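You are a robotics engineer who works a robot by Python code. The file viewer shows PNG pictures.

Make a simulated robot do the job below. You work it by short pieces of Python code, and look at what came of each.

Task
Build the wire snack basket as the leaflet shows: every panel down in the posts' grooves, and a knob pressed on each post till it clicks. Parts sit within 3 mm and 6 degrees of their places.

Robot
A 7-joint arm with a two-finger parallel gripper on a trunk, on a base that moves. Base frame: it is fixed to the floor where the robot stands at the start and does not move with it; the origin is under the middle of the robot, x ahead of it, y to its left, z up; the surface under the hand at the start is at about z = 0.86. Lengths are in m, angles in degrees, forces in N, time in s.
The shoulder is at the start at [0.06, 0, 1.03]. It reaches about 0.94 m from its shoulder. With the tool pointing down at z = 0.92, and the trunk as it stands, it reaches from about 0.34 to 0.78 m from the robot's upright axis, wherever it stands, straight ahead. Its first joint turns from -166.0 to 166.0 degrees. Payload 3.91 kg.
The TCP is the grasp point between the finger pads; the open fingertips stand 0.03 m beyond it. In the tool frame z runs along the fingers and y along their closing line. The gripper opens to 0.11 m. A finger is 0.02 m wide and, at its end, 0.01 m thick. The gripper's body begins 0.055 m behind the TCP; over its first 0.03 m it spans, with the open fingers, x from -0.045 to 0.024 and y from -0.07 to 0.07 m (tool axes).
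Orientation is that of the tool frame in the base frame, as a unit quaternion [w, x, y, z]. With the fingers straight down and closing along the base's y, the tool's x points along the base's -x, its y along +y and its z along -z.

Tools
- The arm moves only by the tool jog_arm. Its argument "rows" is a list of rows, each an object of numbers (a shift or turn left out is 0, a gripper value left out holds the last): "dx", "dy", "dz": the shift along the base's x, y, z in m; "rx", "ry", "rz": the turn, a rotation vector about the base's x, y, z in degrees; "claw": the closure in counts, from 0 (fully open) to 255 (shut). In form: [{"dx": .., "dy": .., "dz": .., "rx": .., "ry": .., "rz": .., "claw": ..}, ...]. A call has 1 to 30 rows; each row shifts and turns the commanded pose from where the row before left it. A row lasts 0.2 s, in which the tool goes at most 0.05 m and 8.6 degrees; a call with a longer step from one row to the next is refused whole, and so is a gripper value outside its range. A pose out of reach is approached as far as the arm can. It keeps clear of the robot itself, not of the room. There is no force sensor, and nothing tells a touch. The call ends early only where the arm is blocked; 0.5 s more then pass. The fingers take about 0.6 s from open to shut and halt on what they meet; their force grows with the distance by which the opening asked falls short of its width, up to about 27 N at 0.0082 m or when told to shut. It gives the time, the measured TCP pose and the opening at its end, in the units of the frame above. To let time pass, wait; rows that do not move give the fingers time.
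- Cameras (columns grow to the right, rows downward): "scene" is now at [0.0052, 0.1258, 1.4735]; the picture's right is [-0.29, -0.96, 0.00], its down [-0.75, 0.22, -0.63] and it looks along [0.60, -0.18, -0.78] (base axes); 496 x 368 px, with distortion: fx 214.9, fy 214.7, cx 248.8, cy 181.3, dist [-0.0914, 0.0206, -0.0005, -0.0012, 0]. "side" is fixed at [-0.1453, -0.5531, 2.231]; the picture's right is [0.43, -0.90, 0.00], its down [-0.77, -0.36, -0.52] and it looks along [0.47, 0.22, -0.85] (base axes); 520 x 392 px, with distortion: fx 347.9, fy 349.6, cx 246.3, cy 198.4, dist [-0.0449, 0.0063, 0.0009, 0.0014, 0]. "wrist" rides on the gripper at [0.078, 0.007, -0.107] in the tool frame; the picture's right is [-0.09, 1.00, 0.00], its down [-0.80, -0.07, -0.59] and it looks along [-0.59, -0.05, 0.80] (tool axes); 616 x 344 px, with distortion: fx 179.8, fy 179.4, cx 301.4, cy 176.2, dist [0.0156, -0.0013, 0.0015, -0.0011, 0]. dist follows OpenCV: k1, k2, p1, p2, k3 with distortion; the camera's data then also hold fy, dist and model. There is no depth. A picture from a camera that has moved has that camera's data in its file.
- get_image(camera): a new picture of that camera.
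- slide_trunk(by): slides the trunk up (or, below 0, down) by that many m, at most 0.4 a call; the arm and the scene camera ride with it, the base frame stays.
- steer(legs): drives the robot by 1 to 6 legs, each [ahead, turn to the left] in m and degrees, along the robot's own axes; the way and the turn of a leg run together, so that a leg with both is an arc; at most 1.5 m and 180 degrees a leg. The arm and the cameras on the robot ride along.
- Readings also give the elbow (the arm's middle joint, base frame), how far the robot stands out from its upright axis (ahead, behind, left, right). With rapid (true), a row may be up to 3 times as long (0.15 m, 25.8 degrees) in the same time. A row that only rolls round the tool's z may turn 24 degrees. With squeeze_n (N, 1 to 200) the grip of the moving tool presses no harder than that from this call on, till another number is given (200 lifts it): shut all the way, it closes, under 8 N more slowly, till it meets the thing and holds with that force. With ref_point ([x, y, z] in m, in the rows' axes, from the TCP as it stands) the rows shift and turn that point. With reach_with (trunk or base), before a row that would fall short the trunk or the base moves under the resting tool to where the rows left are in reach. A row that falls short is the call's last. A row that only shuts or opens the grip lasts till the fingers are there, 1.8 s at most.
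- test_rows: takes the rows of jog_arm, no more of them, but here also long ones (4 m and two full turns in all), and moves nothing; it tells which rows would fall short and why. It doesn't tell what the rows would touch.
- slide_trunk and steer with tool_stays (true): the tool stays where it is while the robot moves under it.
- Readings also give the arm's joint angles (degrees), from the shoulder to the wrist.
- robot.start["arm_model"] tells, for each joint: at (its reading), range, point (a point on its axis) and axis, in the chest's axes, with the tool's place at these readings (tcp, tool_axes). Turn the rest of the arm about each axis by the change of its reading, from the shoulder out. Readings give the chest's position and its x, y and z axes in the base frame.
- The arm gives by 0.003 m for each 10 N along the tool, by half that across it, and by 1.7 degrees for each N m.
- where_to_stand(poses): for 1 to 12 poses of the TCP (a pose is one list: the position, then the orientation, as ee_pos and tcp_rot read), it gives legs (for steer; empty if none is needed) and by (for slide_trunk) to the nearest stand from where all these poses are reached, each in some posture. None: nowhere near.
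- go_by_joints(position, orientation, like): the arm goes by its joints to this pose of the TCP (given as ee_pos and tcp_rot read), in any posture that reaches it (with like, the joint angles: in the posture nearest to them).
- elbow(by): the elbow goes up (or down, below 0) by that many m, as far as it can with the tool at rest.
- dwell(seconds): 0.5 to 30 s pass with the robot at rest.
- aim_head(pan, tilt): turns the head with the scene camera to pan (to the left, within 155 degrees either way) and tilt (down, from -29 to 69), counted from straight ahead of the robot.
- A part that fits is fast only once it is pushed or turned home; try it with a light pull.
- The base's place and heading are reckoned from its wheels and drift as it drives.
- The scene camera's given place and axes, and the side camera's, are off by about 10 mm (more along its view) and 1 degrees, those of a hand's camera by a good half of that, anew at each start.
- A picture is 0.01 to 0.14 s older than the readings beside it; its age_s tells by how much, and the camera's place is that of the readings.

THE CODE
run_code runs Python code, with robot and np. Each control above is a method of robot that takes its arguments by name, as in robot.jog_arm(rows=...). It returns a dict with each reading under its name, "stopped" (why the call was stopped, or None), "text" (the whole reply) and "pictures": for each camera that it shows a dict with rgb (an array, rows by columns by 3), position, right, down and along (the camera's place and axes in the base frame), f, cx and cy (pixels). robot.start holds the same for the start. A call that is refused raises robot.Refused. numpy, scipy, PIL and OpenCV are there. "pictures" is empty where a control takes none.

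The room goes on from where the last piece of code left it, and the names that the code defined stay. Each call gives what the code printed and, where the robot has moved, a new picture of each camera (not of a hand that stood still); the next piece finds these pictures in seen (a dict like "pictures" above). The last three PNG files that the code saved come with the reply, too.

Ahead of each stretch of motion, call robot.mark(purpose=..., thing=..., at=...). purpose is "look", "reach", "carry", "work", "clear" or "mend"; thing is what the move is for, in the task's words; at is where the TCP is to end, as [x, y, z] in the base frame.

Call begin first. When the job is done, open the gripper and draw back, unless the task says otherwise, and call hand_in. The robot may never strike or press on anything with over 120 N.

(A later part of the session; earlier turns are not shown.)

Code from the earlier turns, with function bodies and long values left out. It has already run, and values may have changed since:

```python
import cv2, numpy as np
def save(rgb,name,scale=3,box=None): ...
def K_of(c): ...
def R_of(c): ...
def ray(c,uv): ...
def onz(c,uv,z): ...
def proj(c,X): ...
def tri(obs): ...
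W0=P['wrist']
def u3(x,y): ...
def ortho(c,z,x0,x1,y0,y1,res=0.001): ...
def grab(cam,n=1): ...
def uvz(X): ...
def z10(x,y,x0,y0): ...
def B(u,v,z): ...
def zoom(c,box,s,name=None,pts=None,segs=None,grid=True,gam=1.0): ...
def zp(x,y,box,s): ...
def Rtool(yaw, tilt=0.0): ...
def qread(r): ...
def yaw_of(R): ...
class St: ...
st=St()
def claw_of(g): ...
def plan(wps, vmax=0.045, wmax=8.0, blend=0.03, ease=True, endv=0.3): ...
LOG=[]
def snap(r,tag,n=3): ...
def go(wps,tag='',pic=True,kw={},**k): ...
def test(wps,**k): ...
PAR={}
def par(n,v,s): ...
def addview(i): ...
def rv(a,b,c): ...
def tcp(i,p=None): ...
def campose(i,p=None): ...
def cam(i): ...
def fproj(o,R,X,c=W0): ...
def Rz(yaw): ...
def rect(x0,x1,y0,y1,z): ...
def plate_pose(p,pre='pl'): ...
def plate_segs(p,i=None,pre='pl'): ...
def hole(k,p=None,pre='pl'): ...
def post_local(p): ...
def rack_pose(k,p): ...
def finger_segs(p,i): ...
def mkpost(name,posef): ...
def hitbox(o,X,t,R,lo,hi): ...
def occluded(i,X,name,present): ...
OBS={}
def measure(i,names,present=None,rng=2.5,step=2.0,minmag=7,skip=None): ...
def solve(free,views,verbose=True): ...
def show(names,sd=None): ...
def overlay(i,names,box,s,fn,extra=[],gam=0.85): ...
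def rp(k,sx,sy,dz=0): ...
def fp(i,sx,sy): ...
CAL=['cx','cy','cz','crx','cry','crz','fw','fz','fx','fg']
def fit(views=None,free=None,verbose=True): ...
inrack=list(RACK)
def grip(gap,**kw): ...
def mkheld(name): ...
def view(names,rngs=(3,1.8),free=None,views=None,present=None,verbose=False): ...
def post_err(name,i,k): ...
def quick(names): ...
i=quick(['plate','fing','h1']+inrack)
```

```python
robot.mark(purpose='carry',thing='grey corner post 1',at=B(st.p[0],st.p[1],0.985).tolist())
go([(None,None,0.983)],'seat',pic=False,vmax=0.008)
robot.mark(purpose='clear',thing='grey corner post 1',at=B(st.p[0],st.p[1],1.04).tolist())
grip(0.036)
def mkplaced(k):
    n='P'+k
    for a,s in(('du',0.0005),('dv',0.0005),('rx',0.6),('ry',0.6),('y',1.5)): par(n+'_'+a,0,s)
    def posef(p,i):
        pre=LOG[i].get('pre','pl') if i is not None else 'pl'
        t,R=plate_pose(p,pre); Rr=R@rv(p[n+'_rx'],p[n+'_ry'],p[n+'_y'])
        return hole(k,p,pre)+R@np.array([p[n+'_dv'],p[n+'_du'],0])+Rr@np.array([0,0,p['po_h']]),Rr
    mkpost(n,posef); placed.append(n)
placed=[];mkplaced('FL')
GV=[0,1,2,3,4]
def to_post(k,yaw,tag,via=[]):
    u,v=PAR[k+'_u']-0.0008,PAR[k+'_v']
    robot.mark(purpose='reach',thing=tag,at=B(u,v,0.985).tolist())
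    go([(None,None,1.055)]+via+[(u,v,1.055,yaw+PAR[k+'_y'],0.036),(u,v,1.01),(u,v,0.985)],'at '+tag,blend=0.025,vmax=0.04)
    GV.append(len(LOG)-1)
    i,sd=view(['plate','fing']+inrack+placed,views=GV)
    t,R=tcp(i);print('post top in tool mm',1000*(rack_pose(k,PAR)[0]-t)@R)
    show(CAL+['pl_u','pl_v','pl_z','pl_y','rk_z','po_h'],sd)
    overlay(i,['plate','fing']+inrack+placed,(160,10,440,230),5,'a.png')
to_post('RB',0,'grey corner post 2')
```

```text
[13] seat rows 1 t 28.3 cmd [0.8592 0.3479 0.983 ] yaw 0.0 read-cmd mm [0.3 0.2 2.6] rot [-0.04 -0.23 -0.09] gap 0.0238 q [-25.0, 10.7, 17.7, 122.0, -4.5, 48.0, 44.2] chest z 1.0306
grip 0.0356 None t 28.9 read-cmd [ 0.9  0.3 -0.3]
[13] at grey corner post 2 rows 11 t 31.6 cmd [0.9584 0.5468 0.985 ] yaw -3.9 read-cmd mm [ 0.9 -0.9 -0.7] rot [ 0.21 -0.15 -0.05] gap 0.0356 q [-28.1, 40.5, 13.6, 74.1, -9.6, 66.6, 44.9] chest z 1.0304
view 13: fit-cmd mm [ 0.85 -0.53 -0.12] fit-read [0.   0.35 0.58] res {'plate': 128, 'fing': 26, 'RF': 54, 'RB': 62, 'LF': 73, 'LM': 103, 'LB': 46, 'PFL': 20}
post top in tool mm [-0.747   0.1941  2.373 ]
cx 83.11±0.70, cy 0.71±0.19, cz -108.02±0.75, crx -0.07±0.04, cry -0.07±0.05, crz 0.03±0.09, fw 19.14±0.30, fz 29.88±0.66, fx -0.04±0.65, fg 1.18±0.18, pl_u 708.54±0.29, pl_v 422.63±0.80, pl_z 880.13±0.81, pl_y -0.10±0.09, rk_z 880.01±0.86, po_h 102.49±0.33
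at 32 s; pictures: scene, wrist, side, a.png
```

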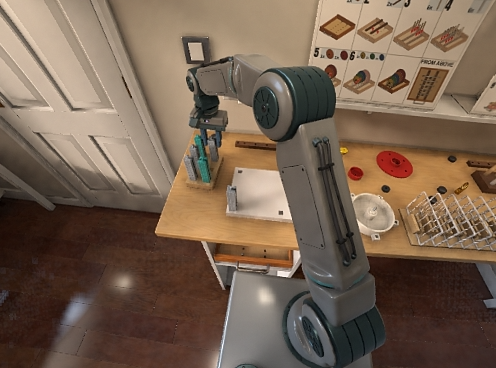

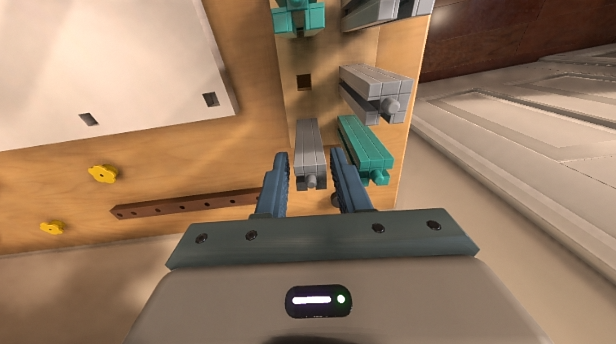

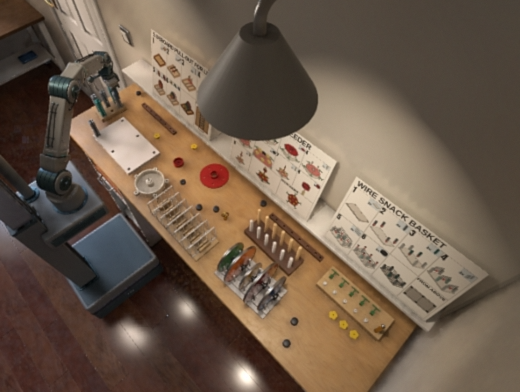

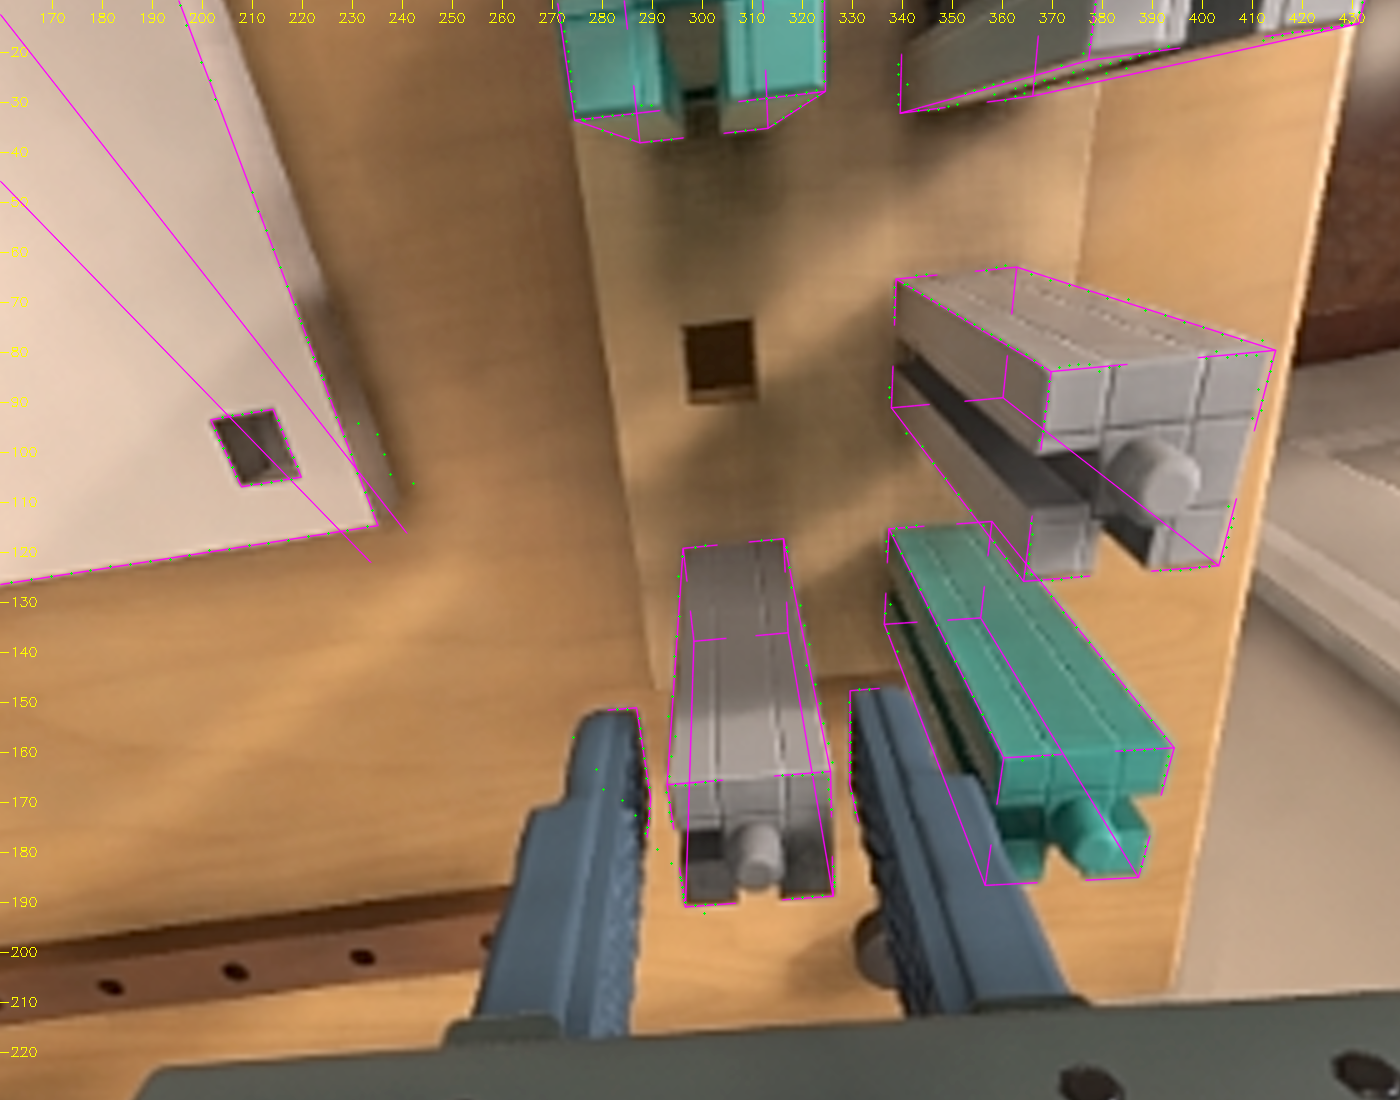

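```python
def fproj(o,R,X,c=W0):
    Y=(X-o)@R; zc=np.maximum(Y[...,2],1e-3); x,y=Y[...,0]/zc,Y[...,1]/zc; k1,k2,p1,p2,_=c['dist']; r2=np.minimum(x*x+y*y,6); f=1+k1*r2+k2*r2*r2
    xc,yc=np.clip(x,-2.4,2.4),np.clip(y,-2.4,2.4)
    return np.stack([c['cx']+c['f']*(x*f+2*p1*xc*yc+p2*(r2+2*xc*xc)),c['cy']+c['fy']*(y*f+p1*(r2+2*yc*yc)+2*p2*xc*yc)],-1)
def proj(c,X): return fproj(np.array(c['position']),R_of(c),np.array(X,float).reshape(-1,3),c)
OBS.pop((13,'PFL'))
for i in GV: measure(i,['plate'],present=['h1'] if i in(3,4) else [],rng=1.5)
sd=fit(GV,None,False)
def carry_post(k,hk,name,yaw,tag,via):
    h=uvz(hole(hk))[0]
    wps=[(None,None,1.035)]+via+[(h[0],h[1],1.032,yaw+PAR['pl_y']),(h[0],h[1],1.010)]
    rows,T=plan(wps,blend=0.018); tx=robot.test_rows(rows=rows[:30])['text']
    if 'every row' not in tx: print(tx); return
    i0=len(LOG)-1; t,R=tcp(i0); rel=(rack_pose(k,PAR)[0]-t)@R
    grip(0)
    robot.mark(purpose='carry',thing=tag,at=B(h[0],h[1],0.985).tolist())
    inrack.remove(k);mkheld(name);par(name+'_x',rel[0],0.0007);par(name+'_z',rel[2],0.0004)
    go(wps,'over '+hk,blend=0.018)
    GV.append(len(LOG)-1)
    i,sd=view(['plate','fing',name]+inrack+placed,views=GV,rngs=(4,2.5,1.6))
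    show(CAL+['pl_u','pl_v','pl_z','pl_y','rk_z','po_h']+[n for n in PAR if n.startswith(name)],sd)
    overlay(i,['plate','fing',name]+placed,(200,50,420,220),6,'a.png')
    return post_err(name,i,hk)
err=carry_post('RB','FR','h2',90,'grey corner post 2',[(0.90,0.505,1.04,4)])
```

```text
grip 0.0237 None t 32.1 read-cmd [ 1.  -0.8 -0.8]
[14] over FR rows 16 t 35.8 cmd [0.5587 0.3474 1.01  ] yaw 89.9 read-cmd mm [2.1 0.3 0.8] rot [ 0.16 -0.03  0.23] gap 0.024 q [13.4, -4.0, 4.7, 134.1, 0.4, 50.1, -100.4] chest z 1.0304
view 14: fit-cmd mm [ 1.07 -0.06  0.05] fit-read [-1.   -0.32 -0.75] res {'plate': 103, 'fing': 4, 'h2': 35}
cx 83.73±0.43, cy 0.72±0.17, cz -108.47±0.54, crx -0.07±0.04, cry -0.05±0.04, crz 0.03±0.08, fw 19.18±0.29, fz 29.65±0.53, fx 0.51±0.42, fg 1.26±0.17, pl_u 708.81±0.26, pl_v 421.96±0.40, pl_z 880.77±0.61, pl_y -0.11±0.08, rk_z 880.67±0.68, po_h 102.42±0.34, h2_x -0.43±0.46, h2_y 0.08±0.24, h2_z 2.48±0.37, h2_rx -0.16±0.20, h2_ry 0.07±0.21, h2_rz -0.07±0.37
h2 foot-hole mm [ 0.93 -0.16  9.38] shoulder above plate 24.4 lean(u,v) deg [0.13 0.34] yaw 0.27
at 36 s; pictures: scene, wrist, side, a.png
```

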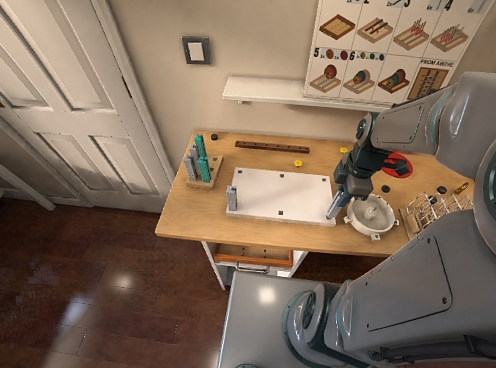

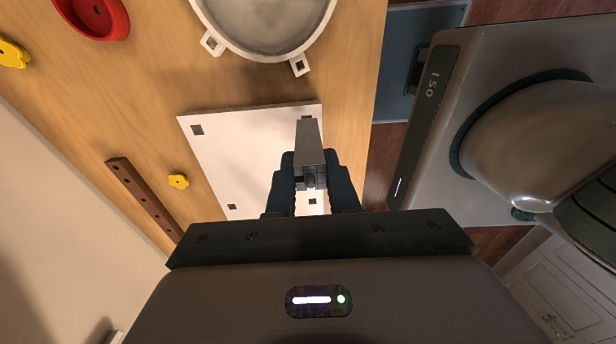

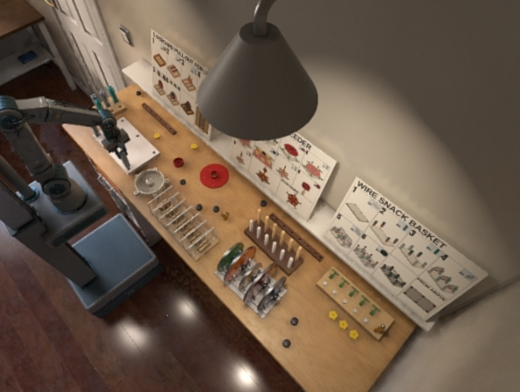

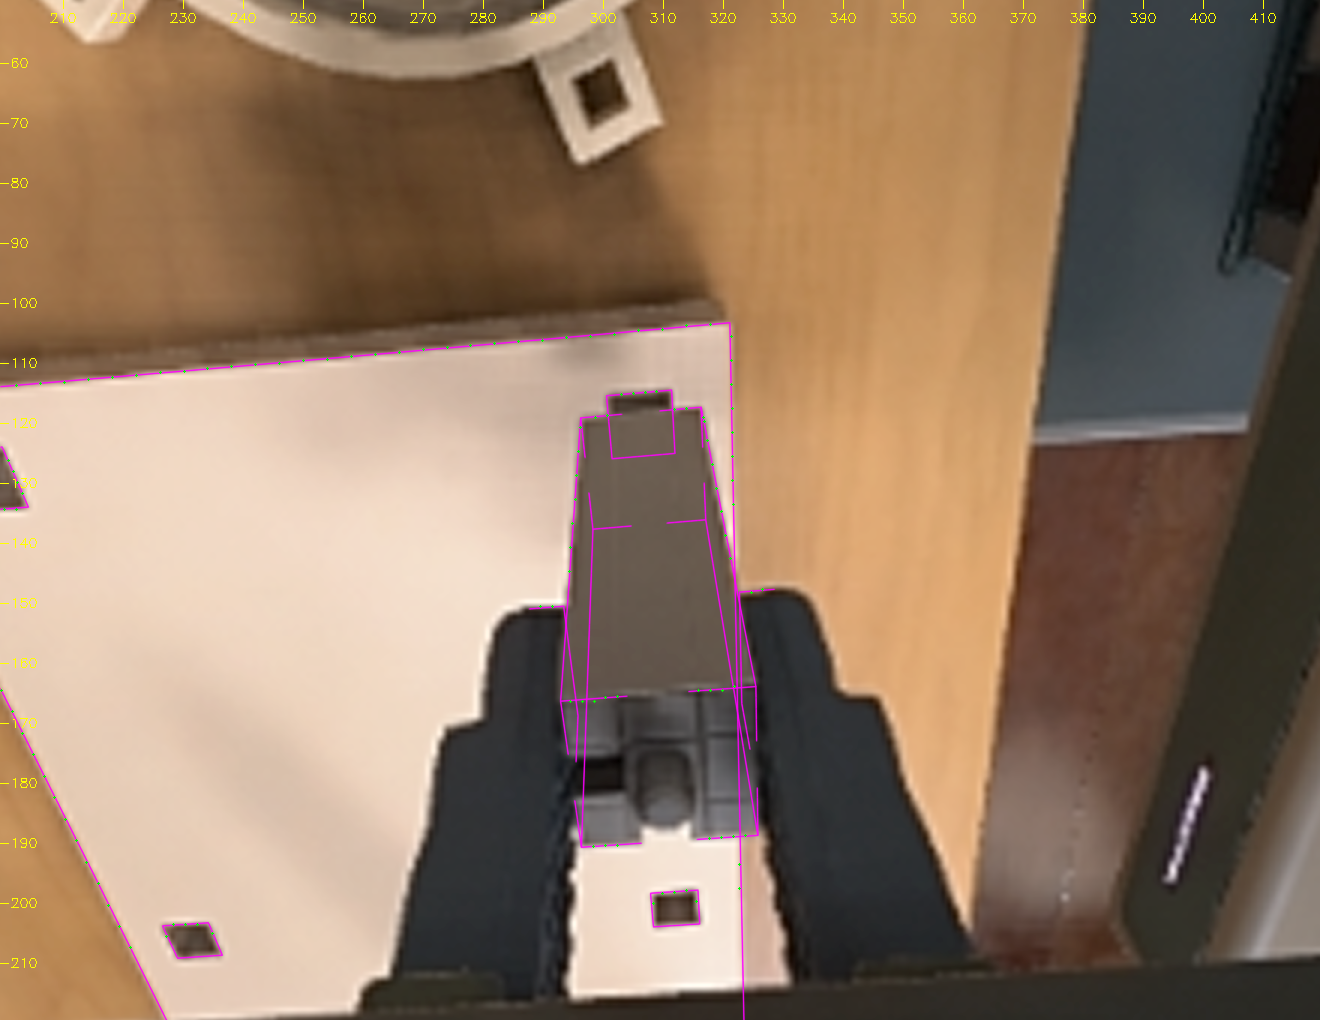

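```python
def seat_post(err,hk,name,tag):
    d,yw,hz=err; p0=st.p-np.array([d[0],d[1],hz])
    r=go([(p0[0],p0[1],p0[2]+0.018,st.yaw-yw*0.7),(None,None,p0[2]-0.003)],'seat',pic=False,vmax=0.007,blend=0.002)
    z=uvz(r['ee_pos'])[0][2]; print('z read',z,'expected',p0[2])
    e=snap(r,'seated');i=quick(['plate','fing',name]+placed); d2=post_err(name,i,hk)
    if d2[2]>0.0018 or np.abs(d2[0][:2]).max()>0.002 or r['stopped']:
        overlay(i,['plate','fing',name]+placed,(200,50,420,220),6,'b.png'); print('NOT SEATED'); return False
    robot.mark(purpose='clear',thing=tag,at=B(st.p[0],st.p[1],1.05).tolist())
    grip(0.036); mkplaced(hk); return True
if seat_post(err,'FR','h2','grey corner post 2'): to_post('LF',90,'grey corner post 3')
```

```text
[15] seat rows 6 t 37.2 cmd [0.5577 0.3475 0.9826] yaw 89.7 read-cmd mm [ 2.2 -0.5  1.9] rot [0.   0.   0.36] gap 0.024 q [13.3, -1.2, 4.6, 136.3, 0.1, 45.0, -100.2] chest z 1.0306
z read 0.9845 expected 0.9856192184633272
view 15: fit-cmd mm [ 1.3  -0.41  1.85] fit-read [-0.95  0.06 -0.04] res {'plate': 92, 'fing': 4, 'h2': 35}
   z fit 0.9845
h2 foot-hole mm [  0.19   0.01 -16.21] shoulder above plate -1.2 lean(u,v) deg [0.15 0.17] yaw 0.22
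grip 0.0361 None t 37.9 read-cmd [ 2.2 -0.3  1.2]
[16] at grey corner post 3 rows 17 t 41.7 cmd [1.0136 0.4493 0.985 ] yaw 86.7 read-cmd mm [ 0.6 -0.  -0.8] rot [ 0.    0.   -0.18] gap 0.0361 q [-27.5, 36.6, 28.8, 85.0, -18.7, 63.1, -28.0] chest z 1.0306
view 16: fit-cmd mm [ 0.94 -0.11 -0.66] fit-read [ 0.3  -0.07  0.14] res {'fing': 26, 'RF': 77, 'LF': 47, 'LM': 55, 'LB': 81}
post top in tool mm [ 0.2137 -0.3018  1.3383]
cx 83.57±0.33, cy 0.79±0.15, cz -108.28±0.53, crx -0.05±0.04, cry -0.07±0.04, crz 0.05±0.07, fw 19.14±0.28, fz 29.64±0.52, fx 0.42±0.35, fg 1.13±0.16, pl_u 708.80±0.25, pl_v 422.11±0.36, pl_z 880.64±0.59, pl_y -0.12±0.07, rk_z 880.42±0.65, po_h 102.58±0.30
at 42 s; pictures: scene, wrist, side, a.png
```

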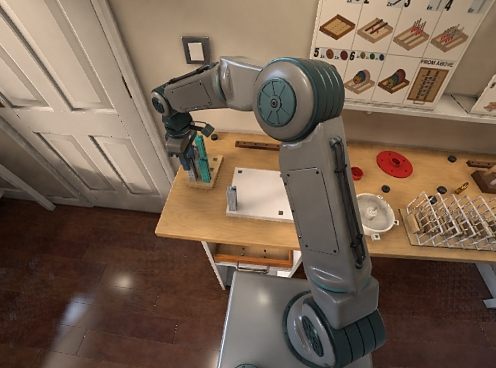

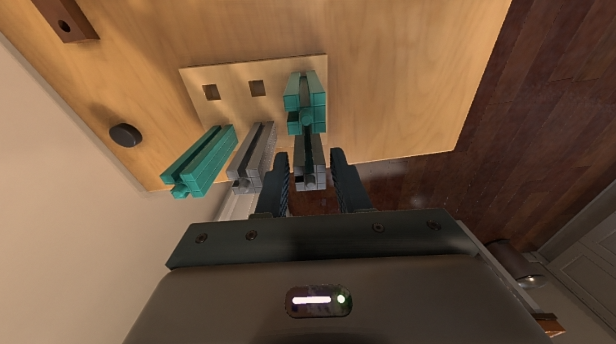

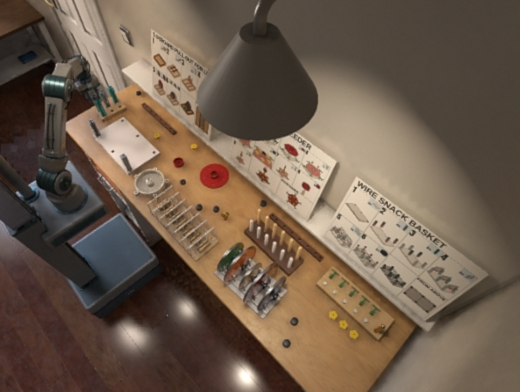

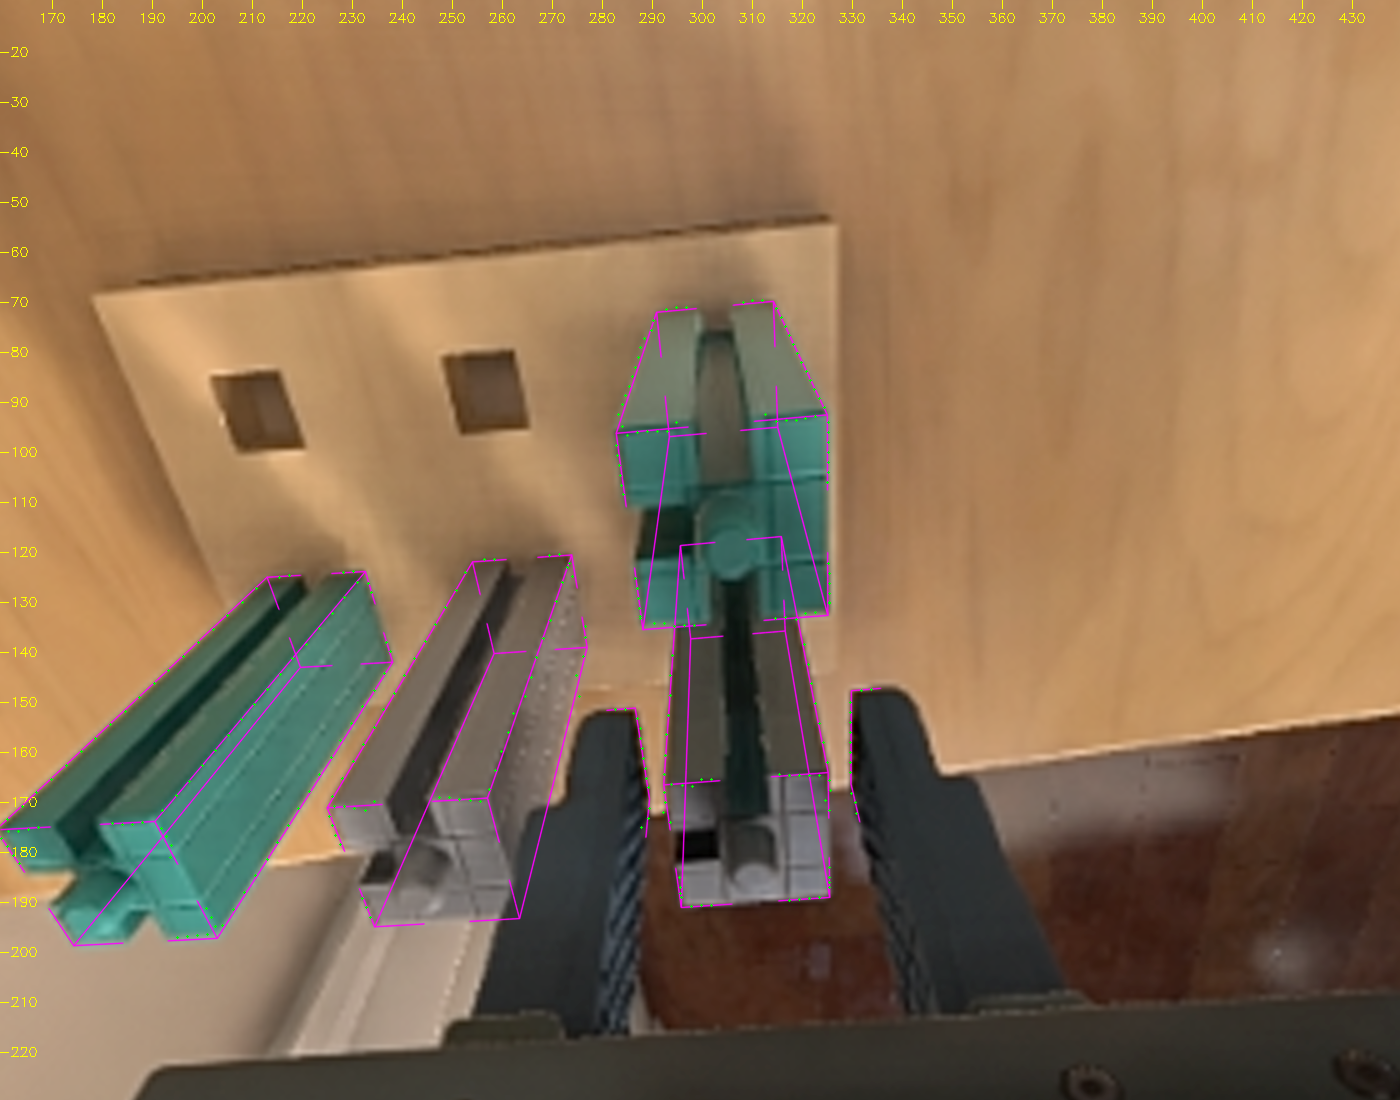

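```python
err=carry_post('LF','BR','h3',-90,'grey corner post 3',[(None,None,1.135),(0.92,0.455,1.14,55)])
```

```text
grip 0.0237 None t 42.2 read-cmd [ 0.8  0.  -0.8]
[17] over BR rows 28 t 48.2 cmd [0.5587 0.4968 1.01  ] yaw -90.1 read-cmd mm [2.9 1.5 0.2] rot [-0.25 -0.04  0.18] gap 0.0238 q [-2.5, 16.2, -9.0, 108.8, 3.0, 54.9, 80.8] chest z 1.0306
view 17: fit-cmd mm [3.   1.14 0.31] fit-read [ 0.09 -0.31  0.11] res {'plate': 87, 'fing': 3, 'h3': 45, 'PFR': 80}
cx 83.53±0.29, cy 0.75±0.14, cz -108.25±0.43, crx -0.05±0.04, cry -0.06±0.04, crz 0.03±0.06, fw 19.14±0.28, fz 29.66±0.46, fx 0.39±0.31, fg 1.12±0.15, pl_u 708.78±0.22, pl_v 422.24±0.29, pl_z 880.57±0.50, pl_y -0.10±0.06, rk_z 880.43±0.54, po_h 102.52±0.26, h3_x 0.36±0.35, h3_y -0.04±0.14, h3_z 1.33±0.35, h3_rx 0.16±0.19, h3_ry 0.62±0.26, h3_rz -0.05±0.36
h3 foot-hole mm [ 4.31  1.13 10.89] shoulder above plate 25.9 lean(u,v) deg [-0.47 -0.1 ] yaw 0.22
at 48 s; pictures: scene, wrist, side, a.png
```

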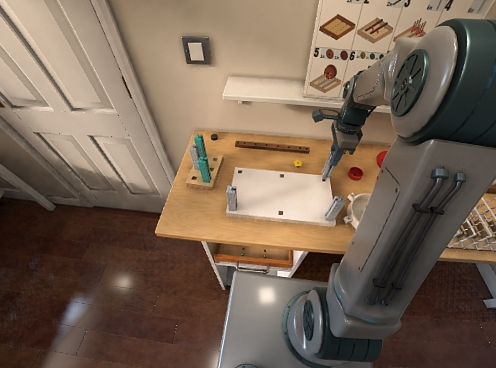

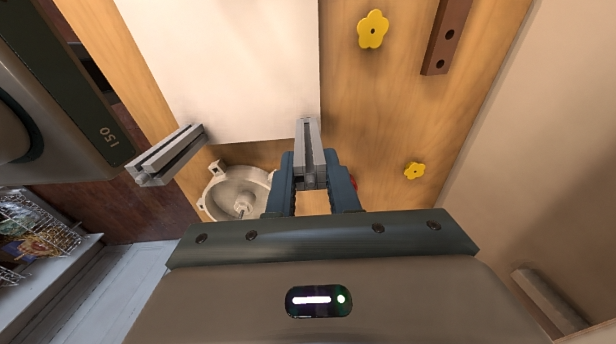

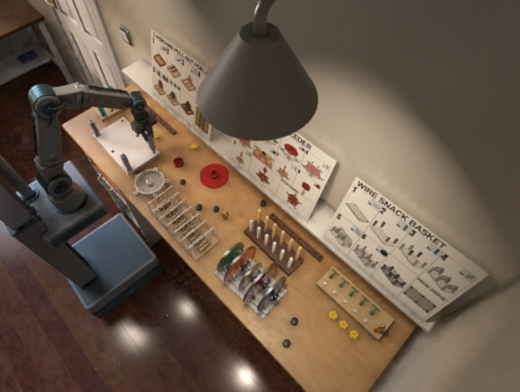

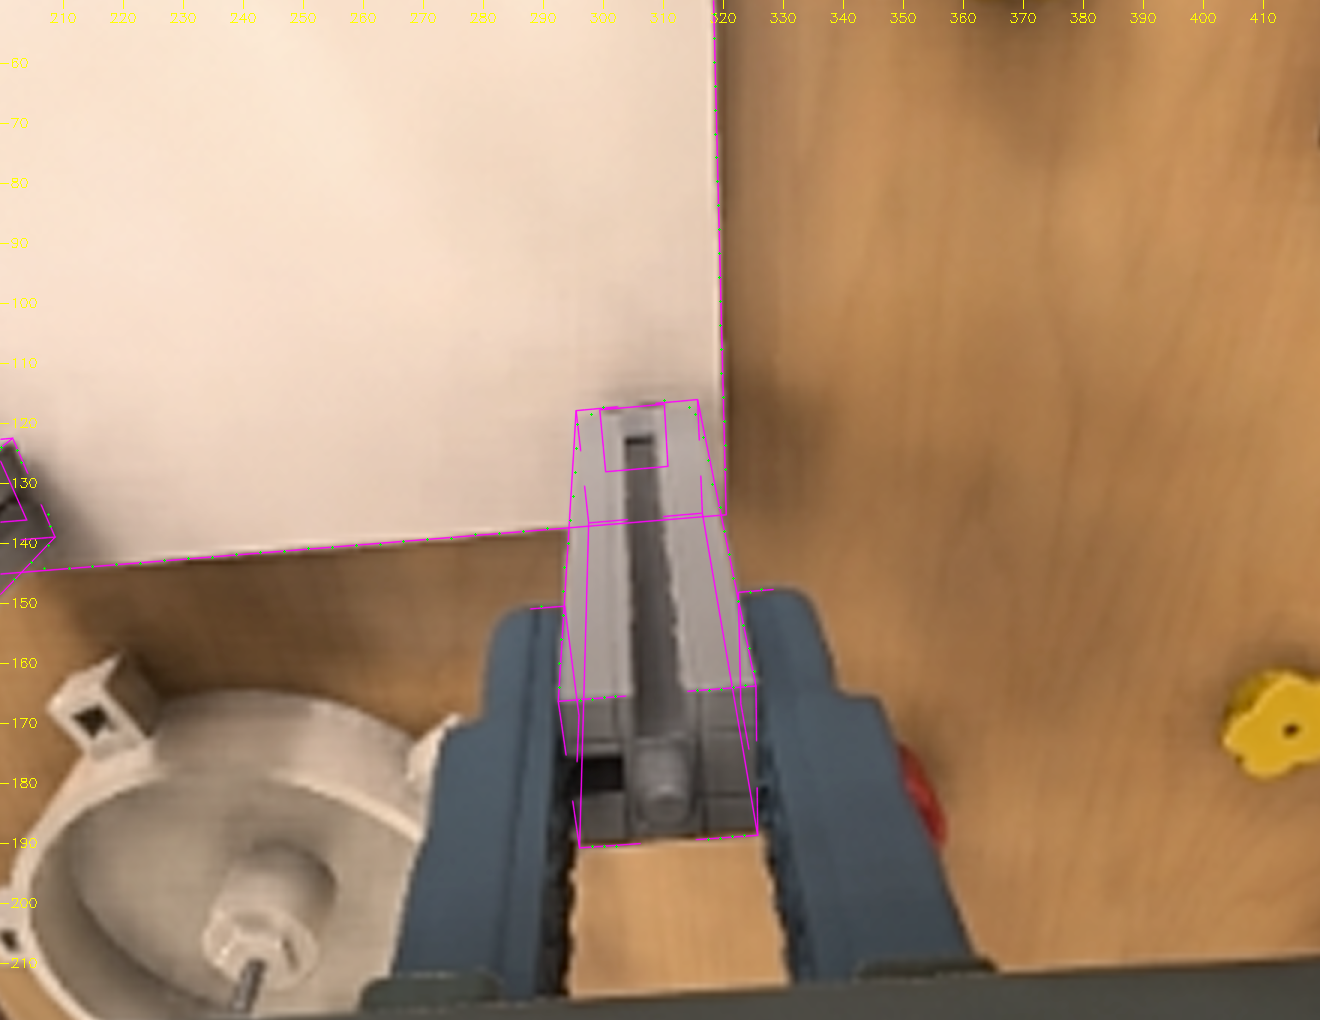

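```python
def refine(err,hk,name,dz=0.006,gain=1.0):
    d,yw,hz=err
    go([(st.p[0]-d[0]*gain,st.p[1]-d[1]*gain,st.p[2]-dz,st.yaw-yw*0.7)],'align',vmax=0.005)
    GV.append(len(LOG)-1)
    i,sd=view(['plate','fing',name]+inrack+placed,views=GV,rngs=(2.5,1.6))
    show([n for n in PAR if n.startswith(name)],sd)
    overlay(i,['plate','fing',name]+placed,(260,90,360,200),10,'a.png')
    return post_err(name,i,hk)
err=refine(err,'BR','h3',gain=0.85)
```

```text
[18] align rows 3 t 49.0 cmd [0.555  0.4958 1.004 ] yaw -90.3 read-cmd mm [2.6 0.7 2.7] rot [ 0.13 -0.19 -0.08] gap 0.0238 q [-2.2, 16.9, -9.2, 109.0, 3.0, 54.6, 80.6] chest z 1.0305
view 18: fit-cmd mm [2.64 1.13 1.45] fit-read [ 0.04  0.41 -1.25] res {'plate': 93, 'fing': 3, 'h3': 47, 'PFR': 82}
h3_x 0.36±0.32, h3_y -0.01±0.12, h3_z 1.34±0.34, h3_rx 0.19±0.15, h3_ry 0.33±0.20, h3_rz -0.08±0.32
h3 foot-hole mm [-0.47 -0.52  5.82] shoulder above plate 20.8 lean(u,v) deg [-0.1   0.31] yaw -0.07
at 49 s; pictures: scene, wrist, side, a.png
```

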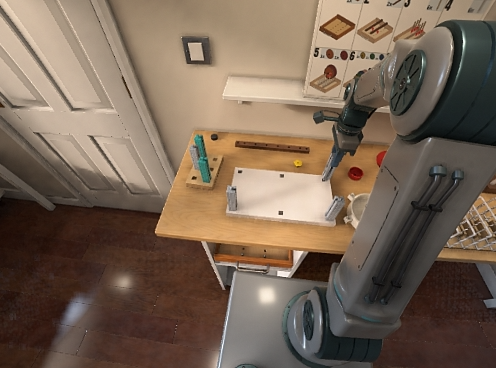

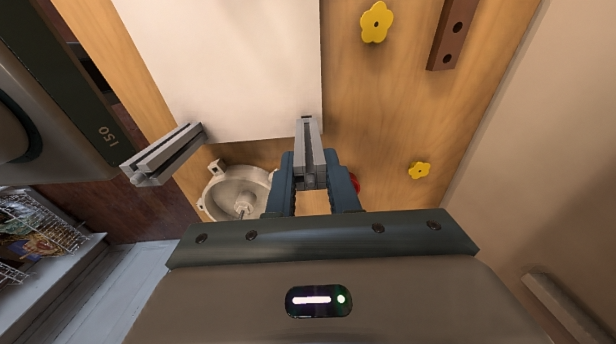

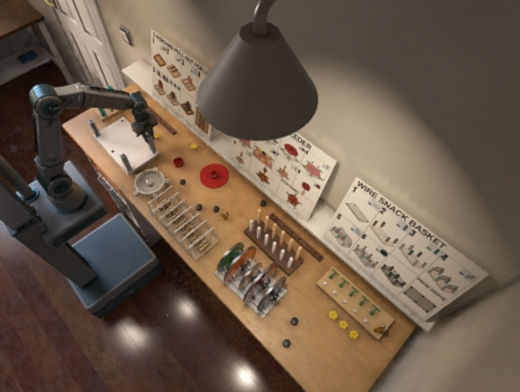

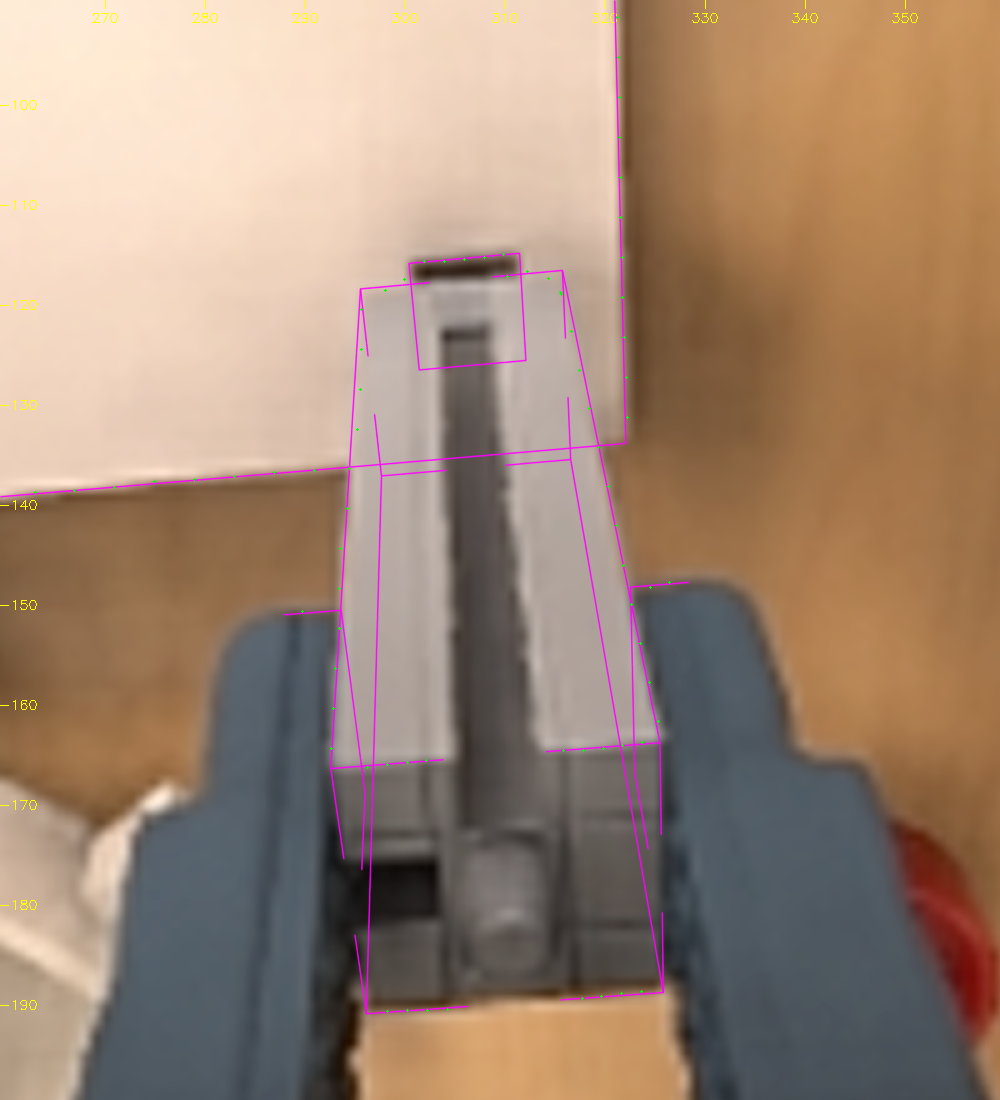

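```python
def resync(i,g=0.8):
    d=uvz(tcp(i)[0])[0]-LOG[i]['cmd'][:3]; st.p=st.p+g*d
resync(18,1.0)
if seat_post(err,'BR','h3','grey corner post 3'): to_post('LM',0,'grey corner post 4')
```

```text
[19] seat rows 5 t 50.2 cmd [0.5581 0.4975 0.9816] yaw -90.2 read-cmd mm [ 0.6 -2.7  2.8] rot [-0.22 -0.29 -0.13] gap 0.0238 q [-2.1, 18.4, -9.1, 110.7, 3.5, 51.0, 80.3] chest z 1.0304
z read 0.9844 expected 0.9846363659766355
view 19: fit-cmd mm [ 0.04 -0.77  2.83] fit-read [-0.58  1.98  0.07] res {'plate': 95, 'fing': 3, 'h3': 46, 'PFR': 97}
   z fit 0.9845
h3 foot-hole mm [  0.07  -0.15 -15.17] shoulder above plate -0.2 lean(u,v) deg [-0.11  0.01] yaw -0.10
grip 0.036 None t 50.9 read-cmd [-0.3 -2.5 -0.2]
[20] at grey corner post 4 rows 16 t 54.5 cmd [1.0104 0.4996 0.985 ] yaw -4.3 read-cmd mm [-0.3 -1.2 -1. ] rot [ 0.11 -0.02  0.04] gap 0.036 q [-32.6, 39.7, 16.6, 76.2, -11.5, 65.8, 53.3] chest z 1.0302
view 20: fit-cmd mm [-0.52 -1.37 -0.36] fit-read [-0.21 -0.12  0.64] res {'plate': 132, 'fing': 25, 'RF': 98, 'LM': 63, 'LB': 4, 'PBR': 2}
post top in tool mm [-1.2664  1.4096  1.6119]
cx 83.53±0.27, cy 0.77±0.13, cz -108.22±0.40, crx -0.06±0.04, cry -0.06±0.04, crz 0.05±0.06, fw 19.12±0.27, fz 29.60±0.45, fx 0.47±0.30, fg 1.03±0.14, pl_u 708.81±0.20, pl_v 422.14±0.25, pl_z 880.65±0.46, pl_y -0.11±0.06, rk_z 880.52±0.50, po_h 102.50±0.23
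at 55 s; pictures: scene, wrist, side, a.png
```

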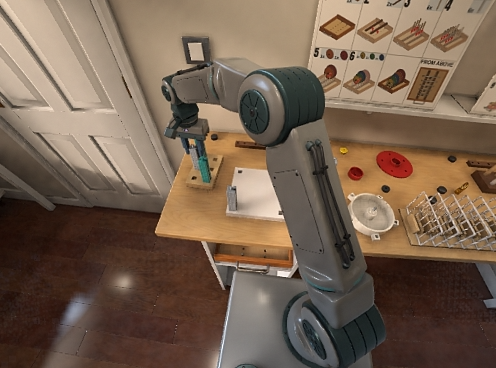

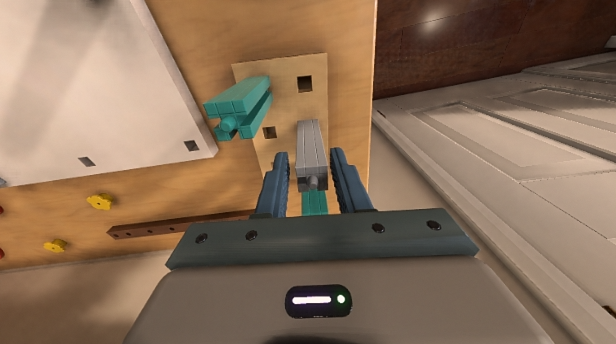

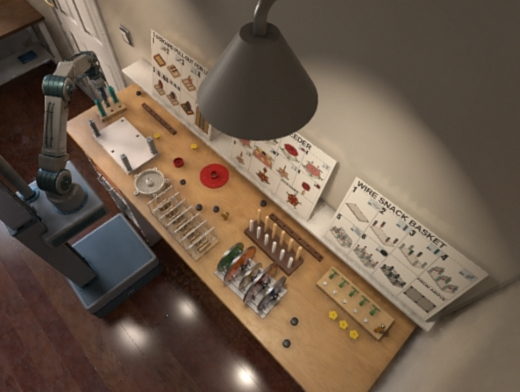

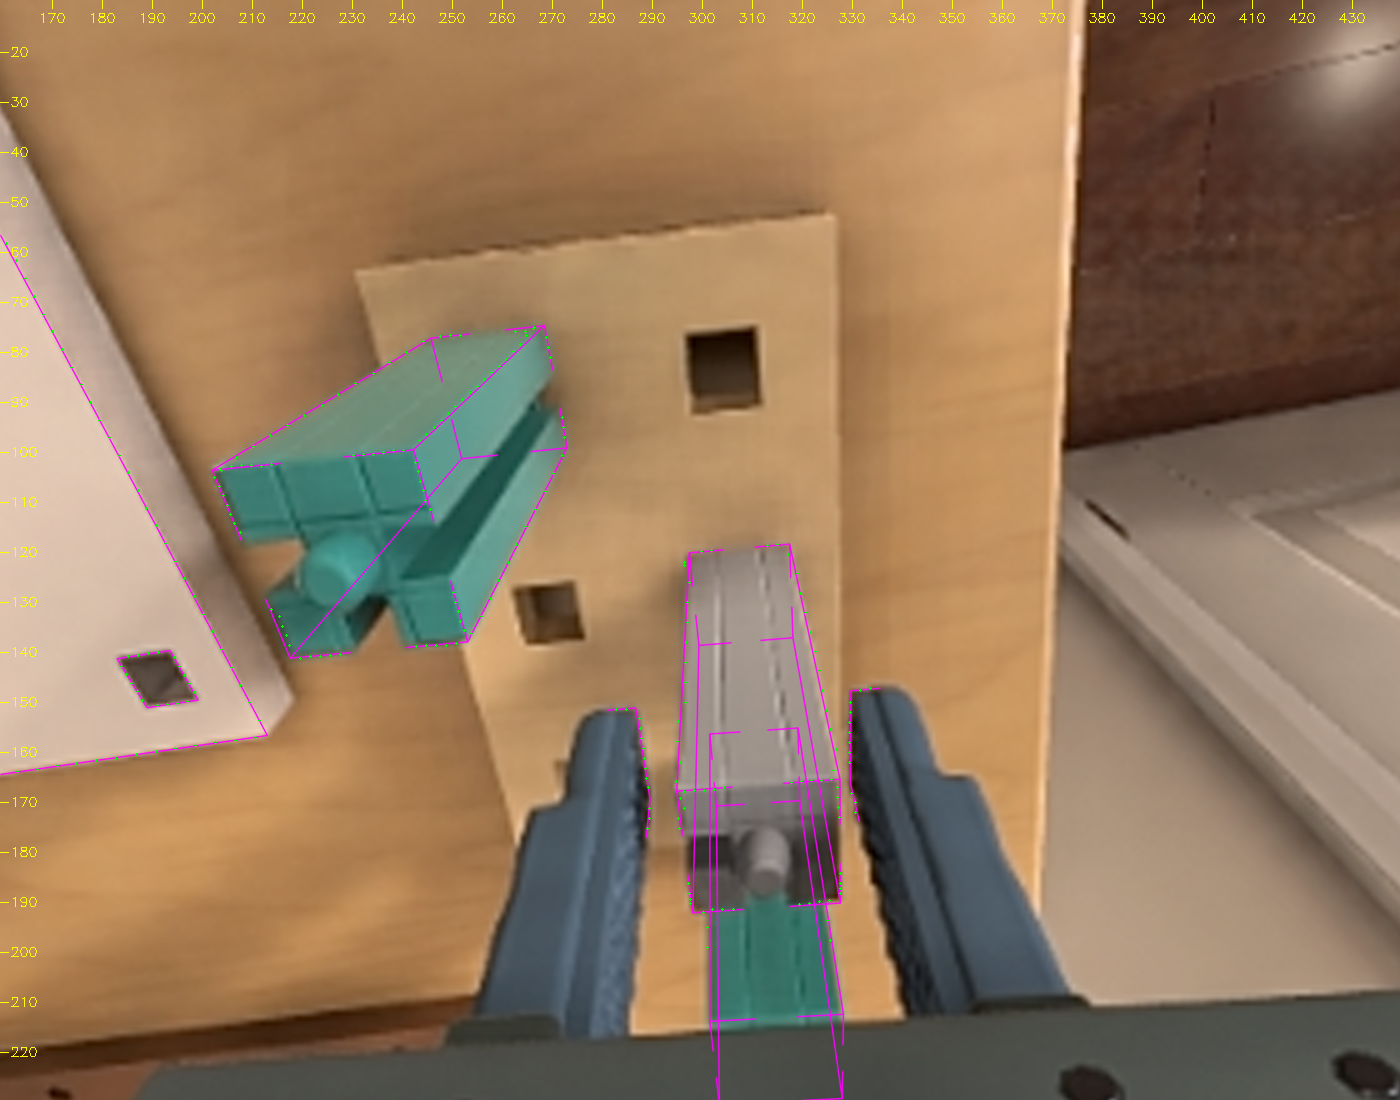

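```python
def close_at(dx,**kw):
    # centre on the part while the fingers start to close
    dx=np.array(dx,float); rows=[dict(claw=255)]
    if np.linalg.norm(dx)>0.0006:
        rows=[dict(dx=float(dx[0]),dy=float(dx[1]),dz=float(dx[2]),claw=int(st.claw+8))]+rows; st.p=st.p+uvz(dx)[0]
    else: dx=dx*0
    r=robot.jog_arm(rows=rows,**kw); st.claw=255.; st.r=r; print('grip',r['finger_gap'],r['stopped']); return dx
def carry_post(k,hk,name,yaw,tag,via):
    h=uvz(hole(hk))[0]
    wps=[(None,None,1.04)]+via+[(h[0],h[1],1.034,yaw+PAR['pl_y']),(h[0],h[1],1.010)]
    rows,T=plan(wps,blend=0.018); tx=robot.test_rows(rows=rows[:30])['text']
    if 'every row' not in tx: print(tx); return
    i0=len(LOG)-1; resync(i0,0.6); t,R=tcp(i0); d=rack_pose(k,PAR)[0]-t
    dx=close_at([d[0],d[1],0]); rel=(d-dx)@R
    robot.mark(purpose='carry',thing=tag,at=B(h[0],h[1],0.985).tolist())
    inrack.remove(k);mkheld(name);par(name+'_x',rel[0],0.0008);par(name+'_z',rel[2],0.0005)
    go(wps,'over '+hk,blend=0.018)
    GV.append(len(LOG)-1)
    i,sd=view(['plate','fing',name]+inrack+placed,views=GV,rngs=(4,2.5,1.6))
    show([n for n in PAR if n.startswith(name)],sd)
    overlay(i,['plate','fing',name]+placed,(220,80,400,200),6,'a.png')
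    return post_err(name,i,hk)
err=carry_post('LM','BL','h4',-90,'grey corner post 4',[])
```

```text
grip 0.0236 None
[21] over BL rows 14 t 58.5 cmd [0.8587 0.4974 1.01  ] yaw -90.1 read-cmd mm [-1.4  1.  -0.8] rot [-0.16  0.03  0.18] gap 0.0238 q [-32.2, 24.4, -2.8, 96.3, 1.3, 59.2, 117.6] chest z 1.0302
view 21: fit-cmd mm [-0.86  0.72 -0.65] fit-read [ 0.56 -0.24  0.15] res {'plate': 68, 'fing': 3, 'h4': 35, 'RF': 72, 'PFL': 82}
h4_x -0.35±0.37, h4_y 0.14±0.25, h4_z 1.73±0.41, h4_rx -0.09±0.22, h4_ry -0.03±0.22, h4_rz -0.02±0.36
h4 foot-hole mm [-1.01  1.34  9.31] shoulder above plate 24.3 lean(u,v) deg [-0.08 -0.19] yaw 0.16
at 58 s; pictures: scene, wrist, side, a.png
```

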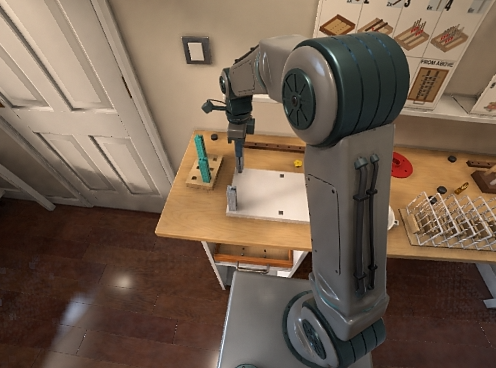

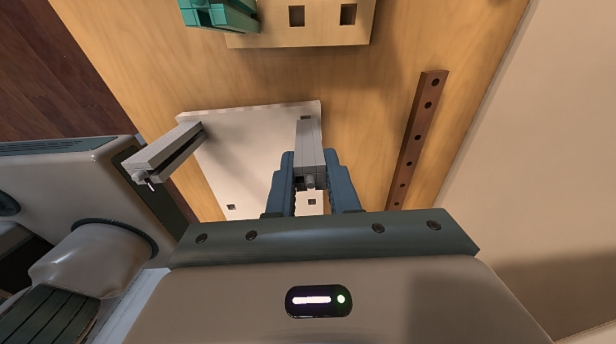

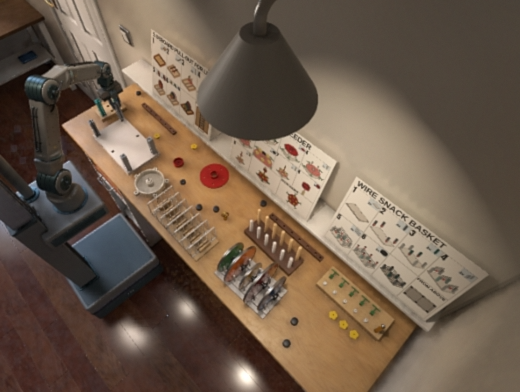

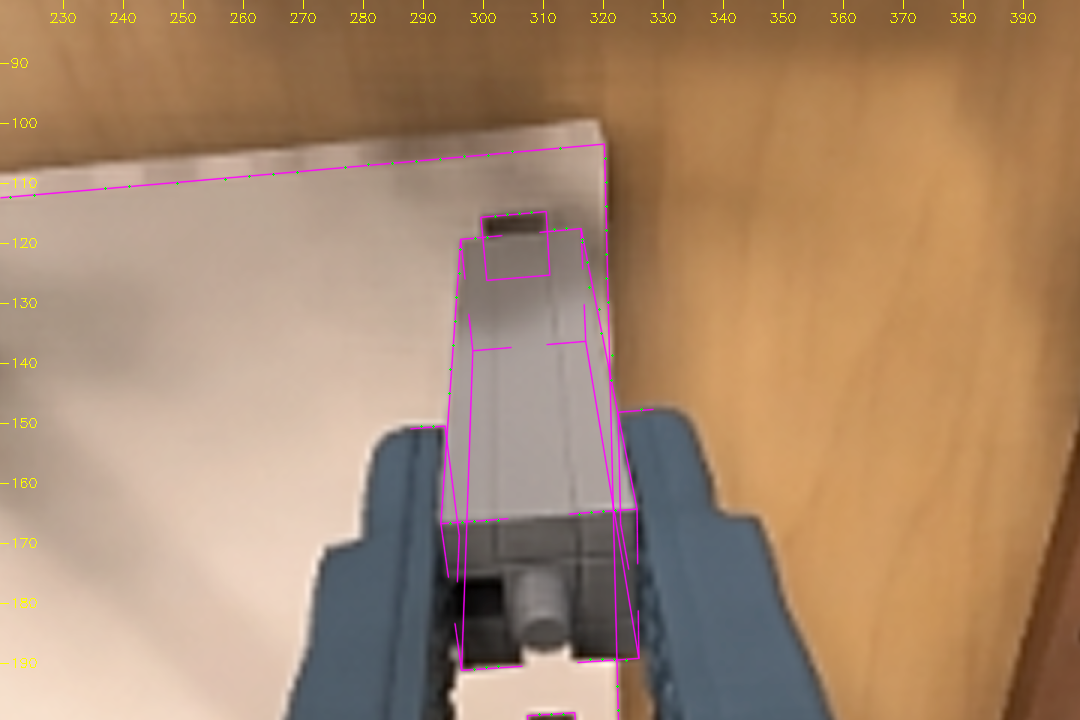

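```python
resync(21,0.6)
if seat_post(err,'BL','h4','grey corner post 4'): to_post('RF',-90,'teal middle post 1')
```

```text
[22] seat rows 6 t 59.9 cmd [0.8592 0.4965 0.9823] yaw -90.2 read-cmd mm [0.3 0.8 2. ] rot [ 0.03  0.16 -0.12] gap 0.0238 q [-32.5, 26.1, -2.9, 98.2, 1.5, 55.8, 118.1] chest z 1.0303
z read 0.9843 expected 0.9852982931403668
view 22: fit-cmd mm [0.34 0.31 2.66] fit-read [ 0.08 -0.51  0.65] res {'plate': 56, 'fing': 3, 'h4': 33, 'PFL': 97}
   z fit 0.9850
h4 foot-hole mm [  0.41  -0.08 -15.08] shoulder above plate -0.1 lean(u,v) deg [ 0.05 -0.14] yaw -0.20
grip 0.0358 None t 60.5 read-cmd [-0.7 -0.4 -1.1]
[23] at teal middle post 1 rows 8 t 62.5 cmd [0.9655 0.4464 0.985 ] yaw -93.7 read-cmd mm [ 0.7 -2.4 -1.2] rot [ 0.07 -0.09  0.24] gap 0.0358 q [-42.4, 28.8, 1.0, 93.7, -0.6, 57.6, 135.8] chest z 1.0305
view 23: fit-cmd mm [ 1.1  -1.73 -0.93] fit-read [0.36 0.63 0.27] res {'plate': 5, 'fing': 23, 'RF': 62, 'LB': 126, 'PFL': 4}
post top in tool mm [-0.2396  1.5847  1.0567]
cx 83.69±0.22, cy 0.78±0.13, cz -108.33±0.36, crx -0.04±0.03, cry -0.05±0.03, crz 0.02±0.05, fw 19.13±0.26, fz 29.53±0.43, fx 0.63±0.27, fg 1.03±0.13, pl_u 708.74±0.19, pl_v 422.03±0.23, pl_z 880.84±0.42, pl_y -0.09±0.05, rk_z 880.61±0.45, po_h 102.40±0.20
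at 63 s; pictures: scene, wrist, side, a.png
```

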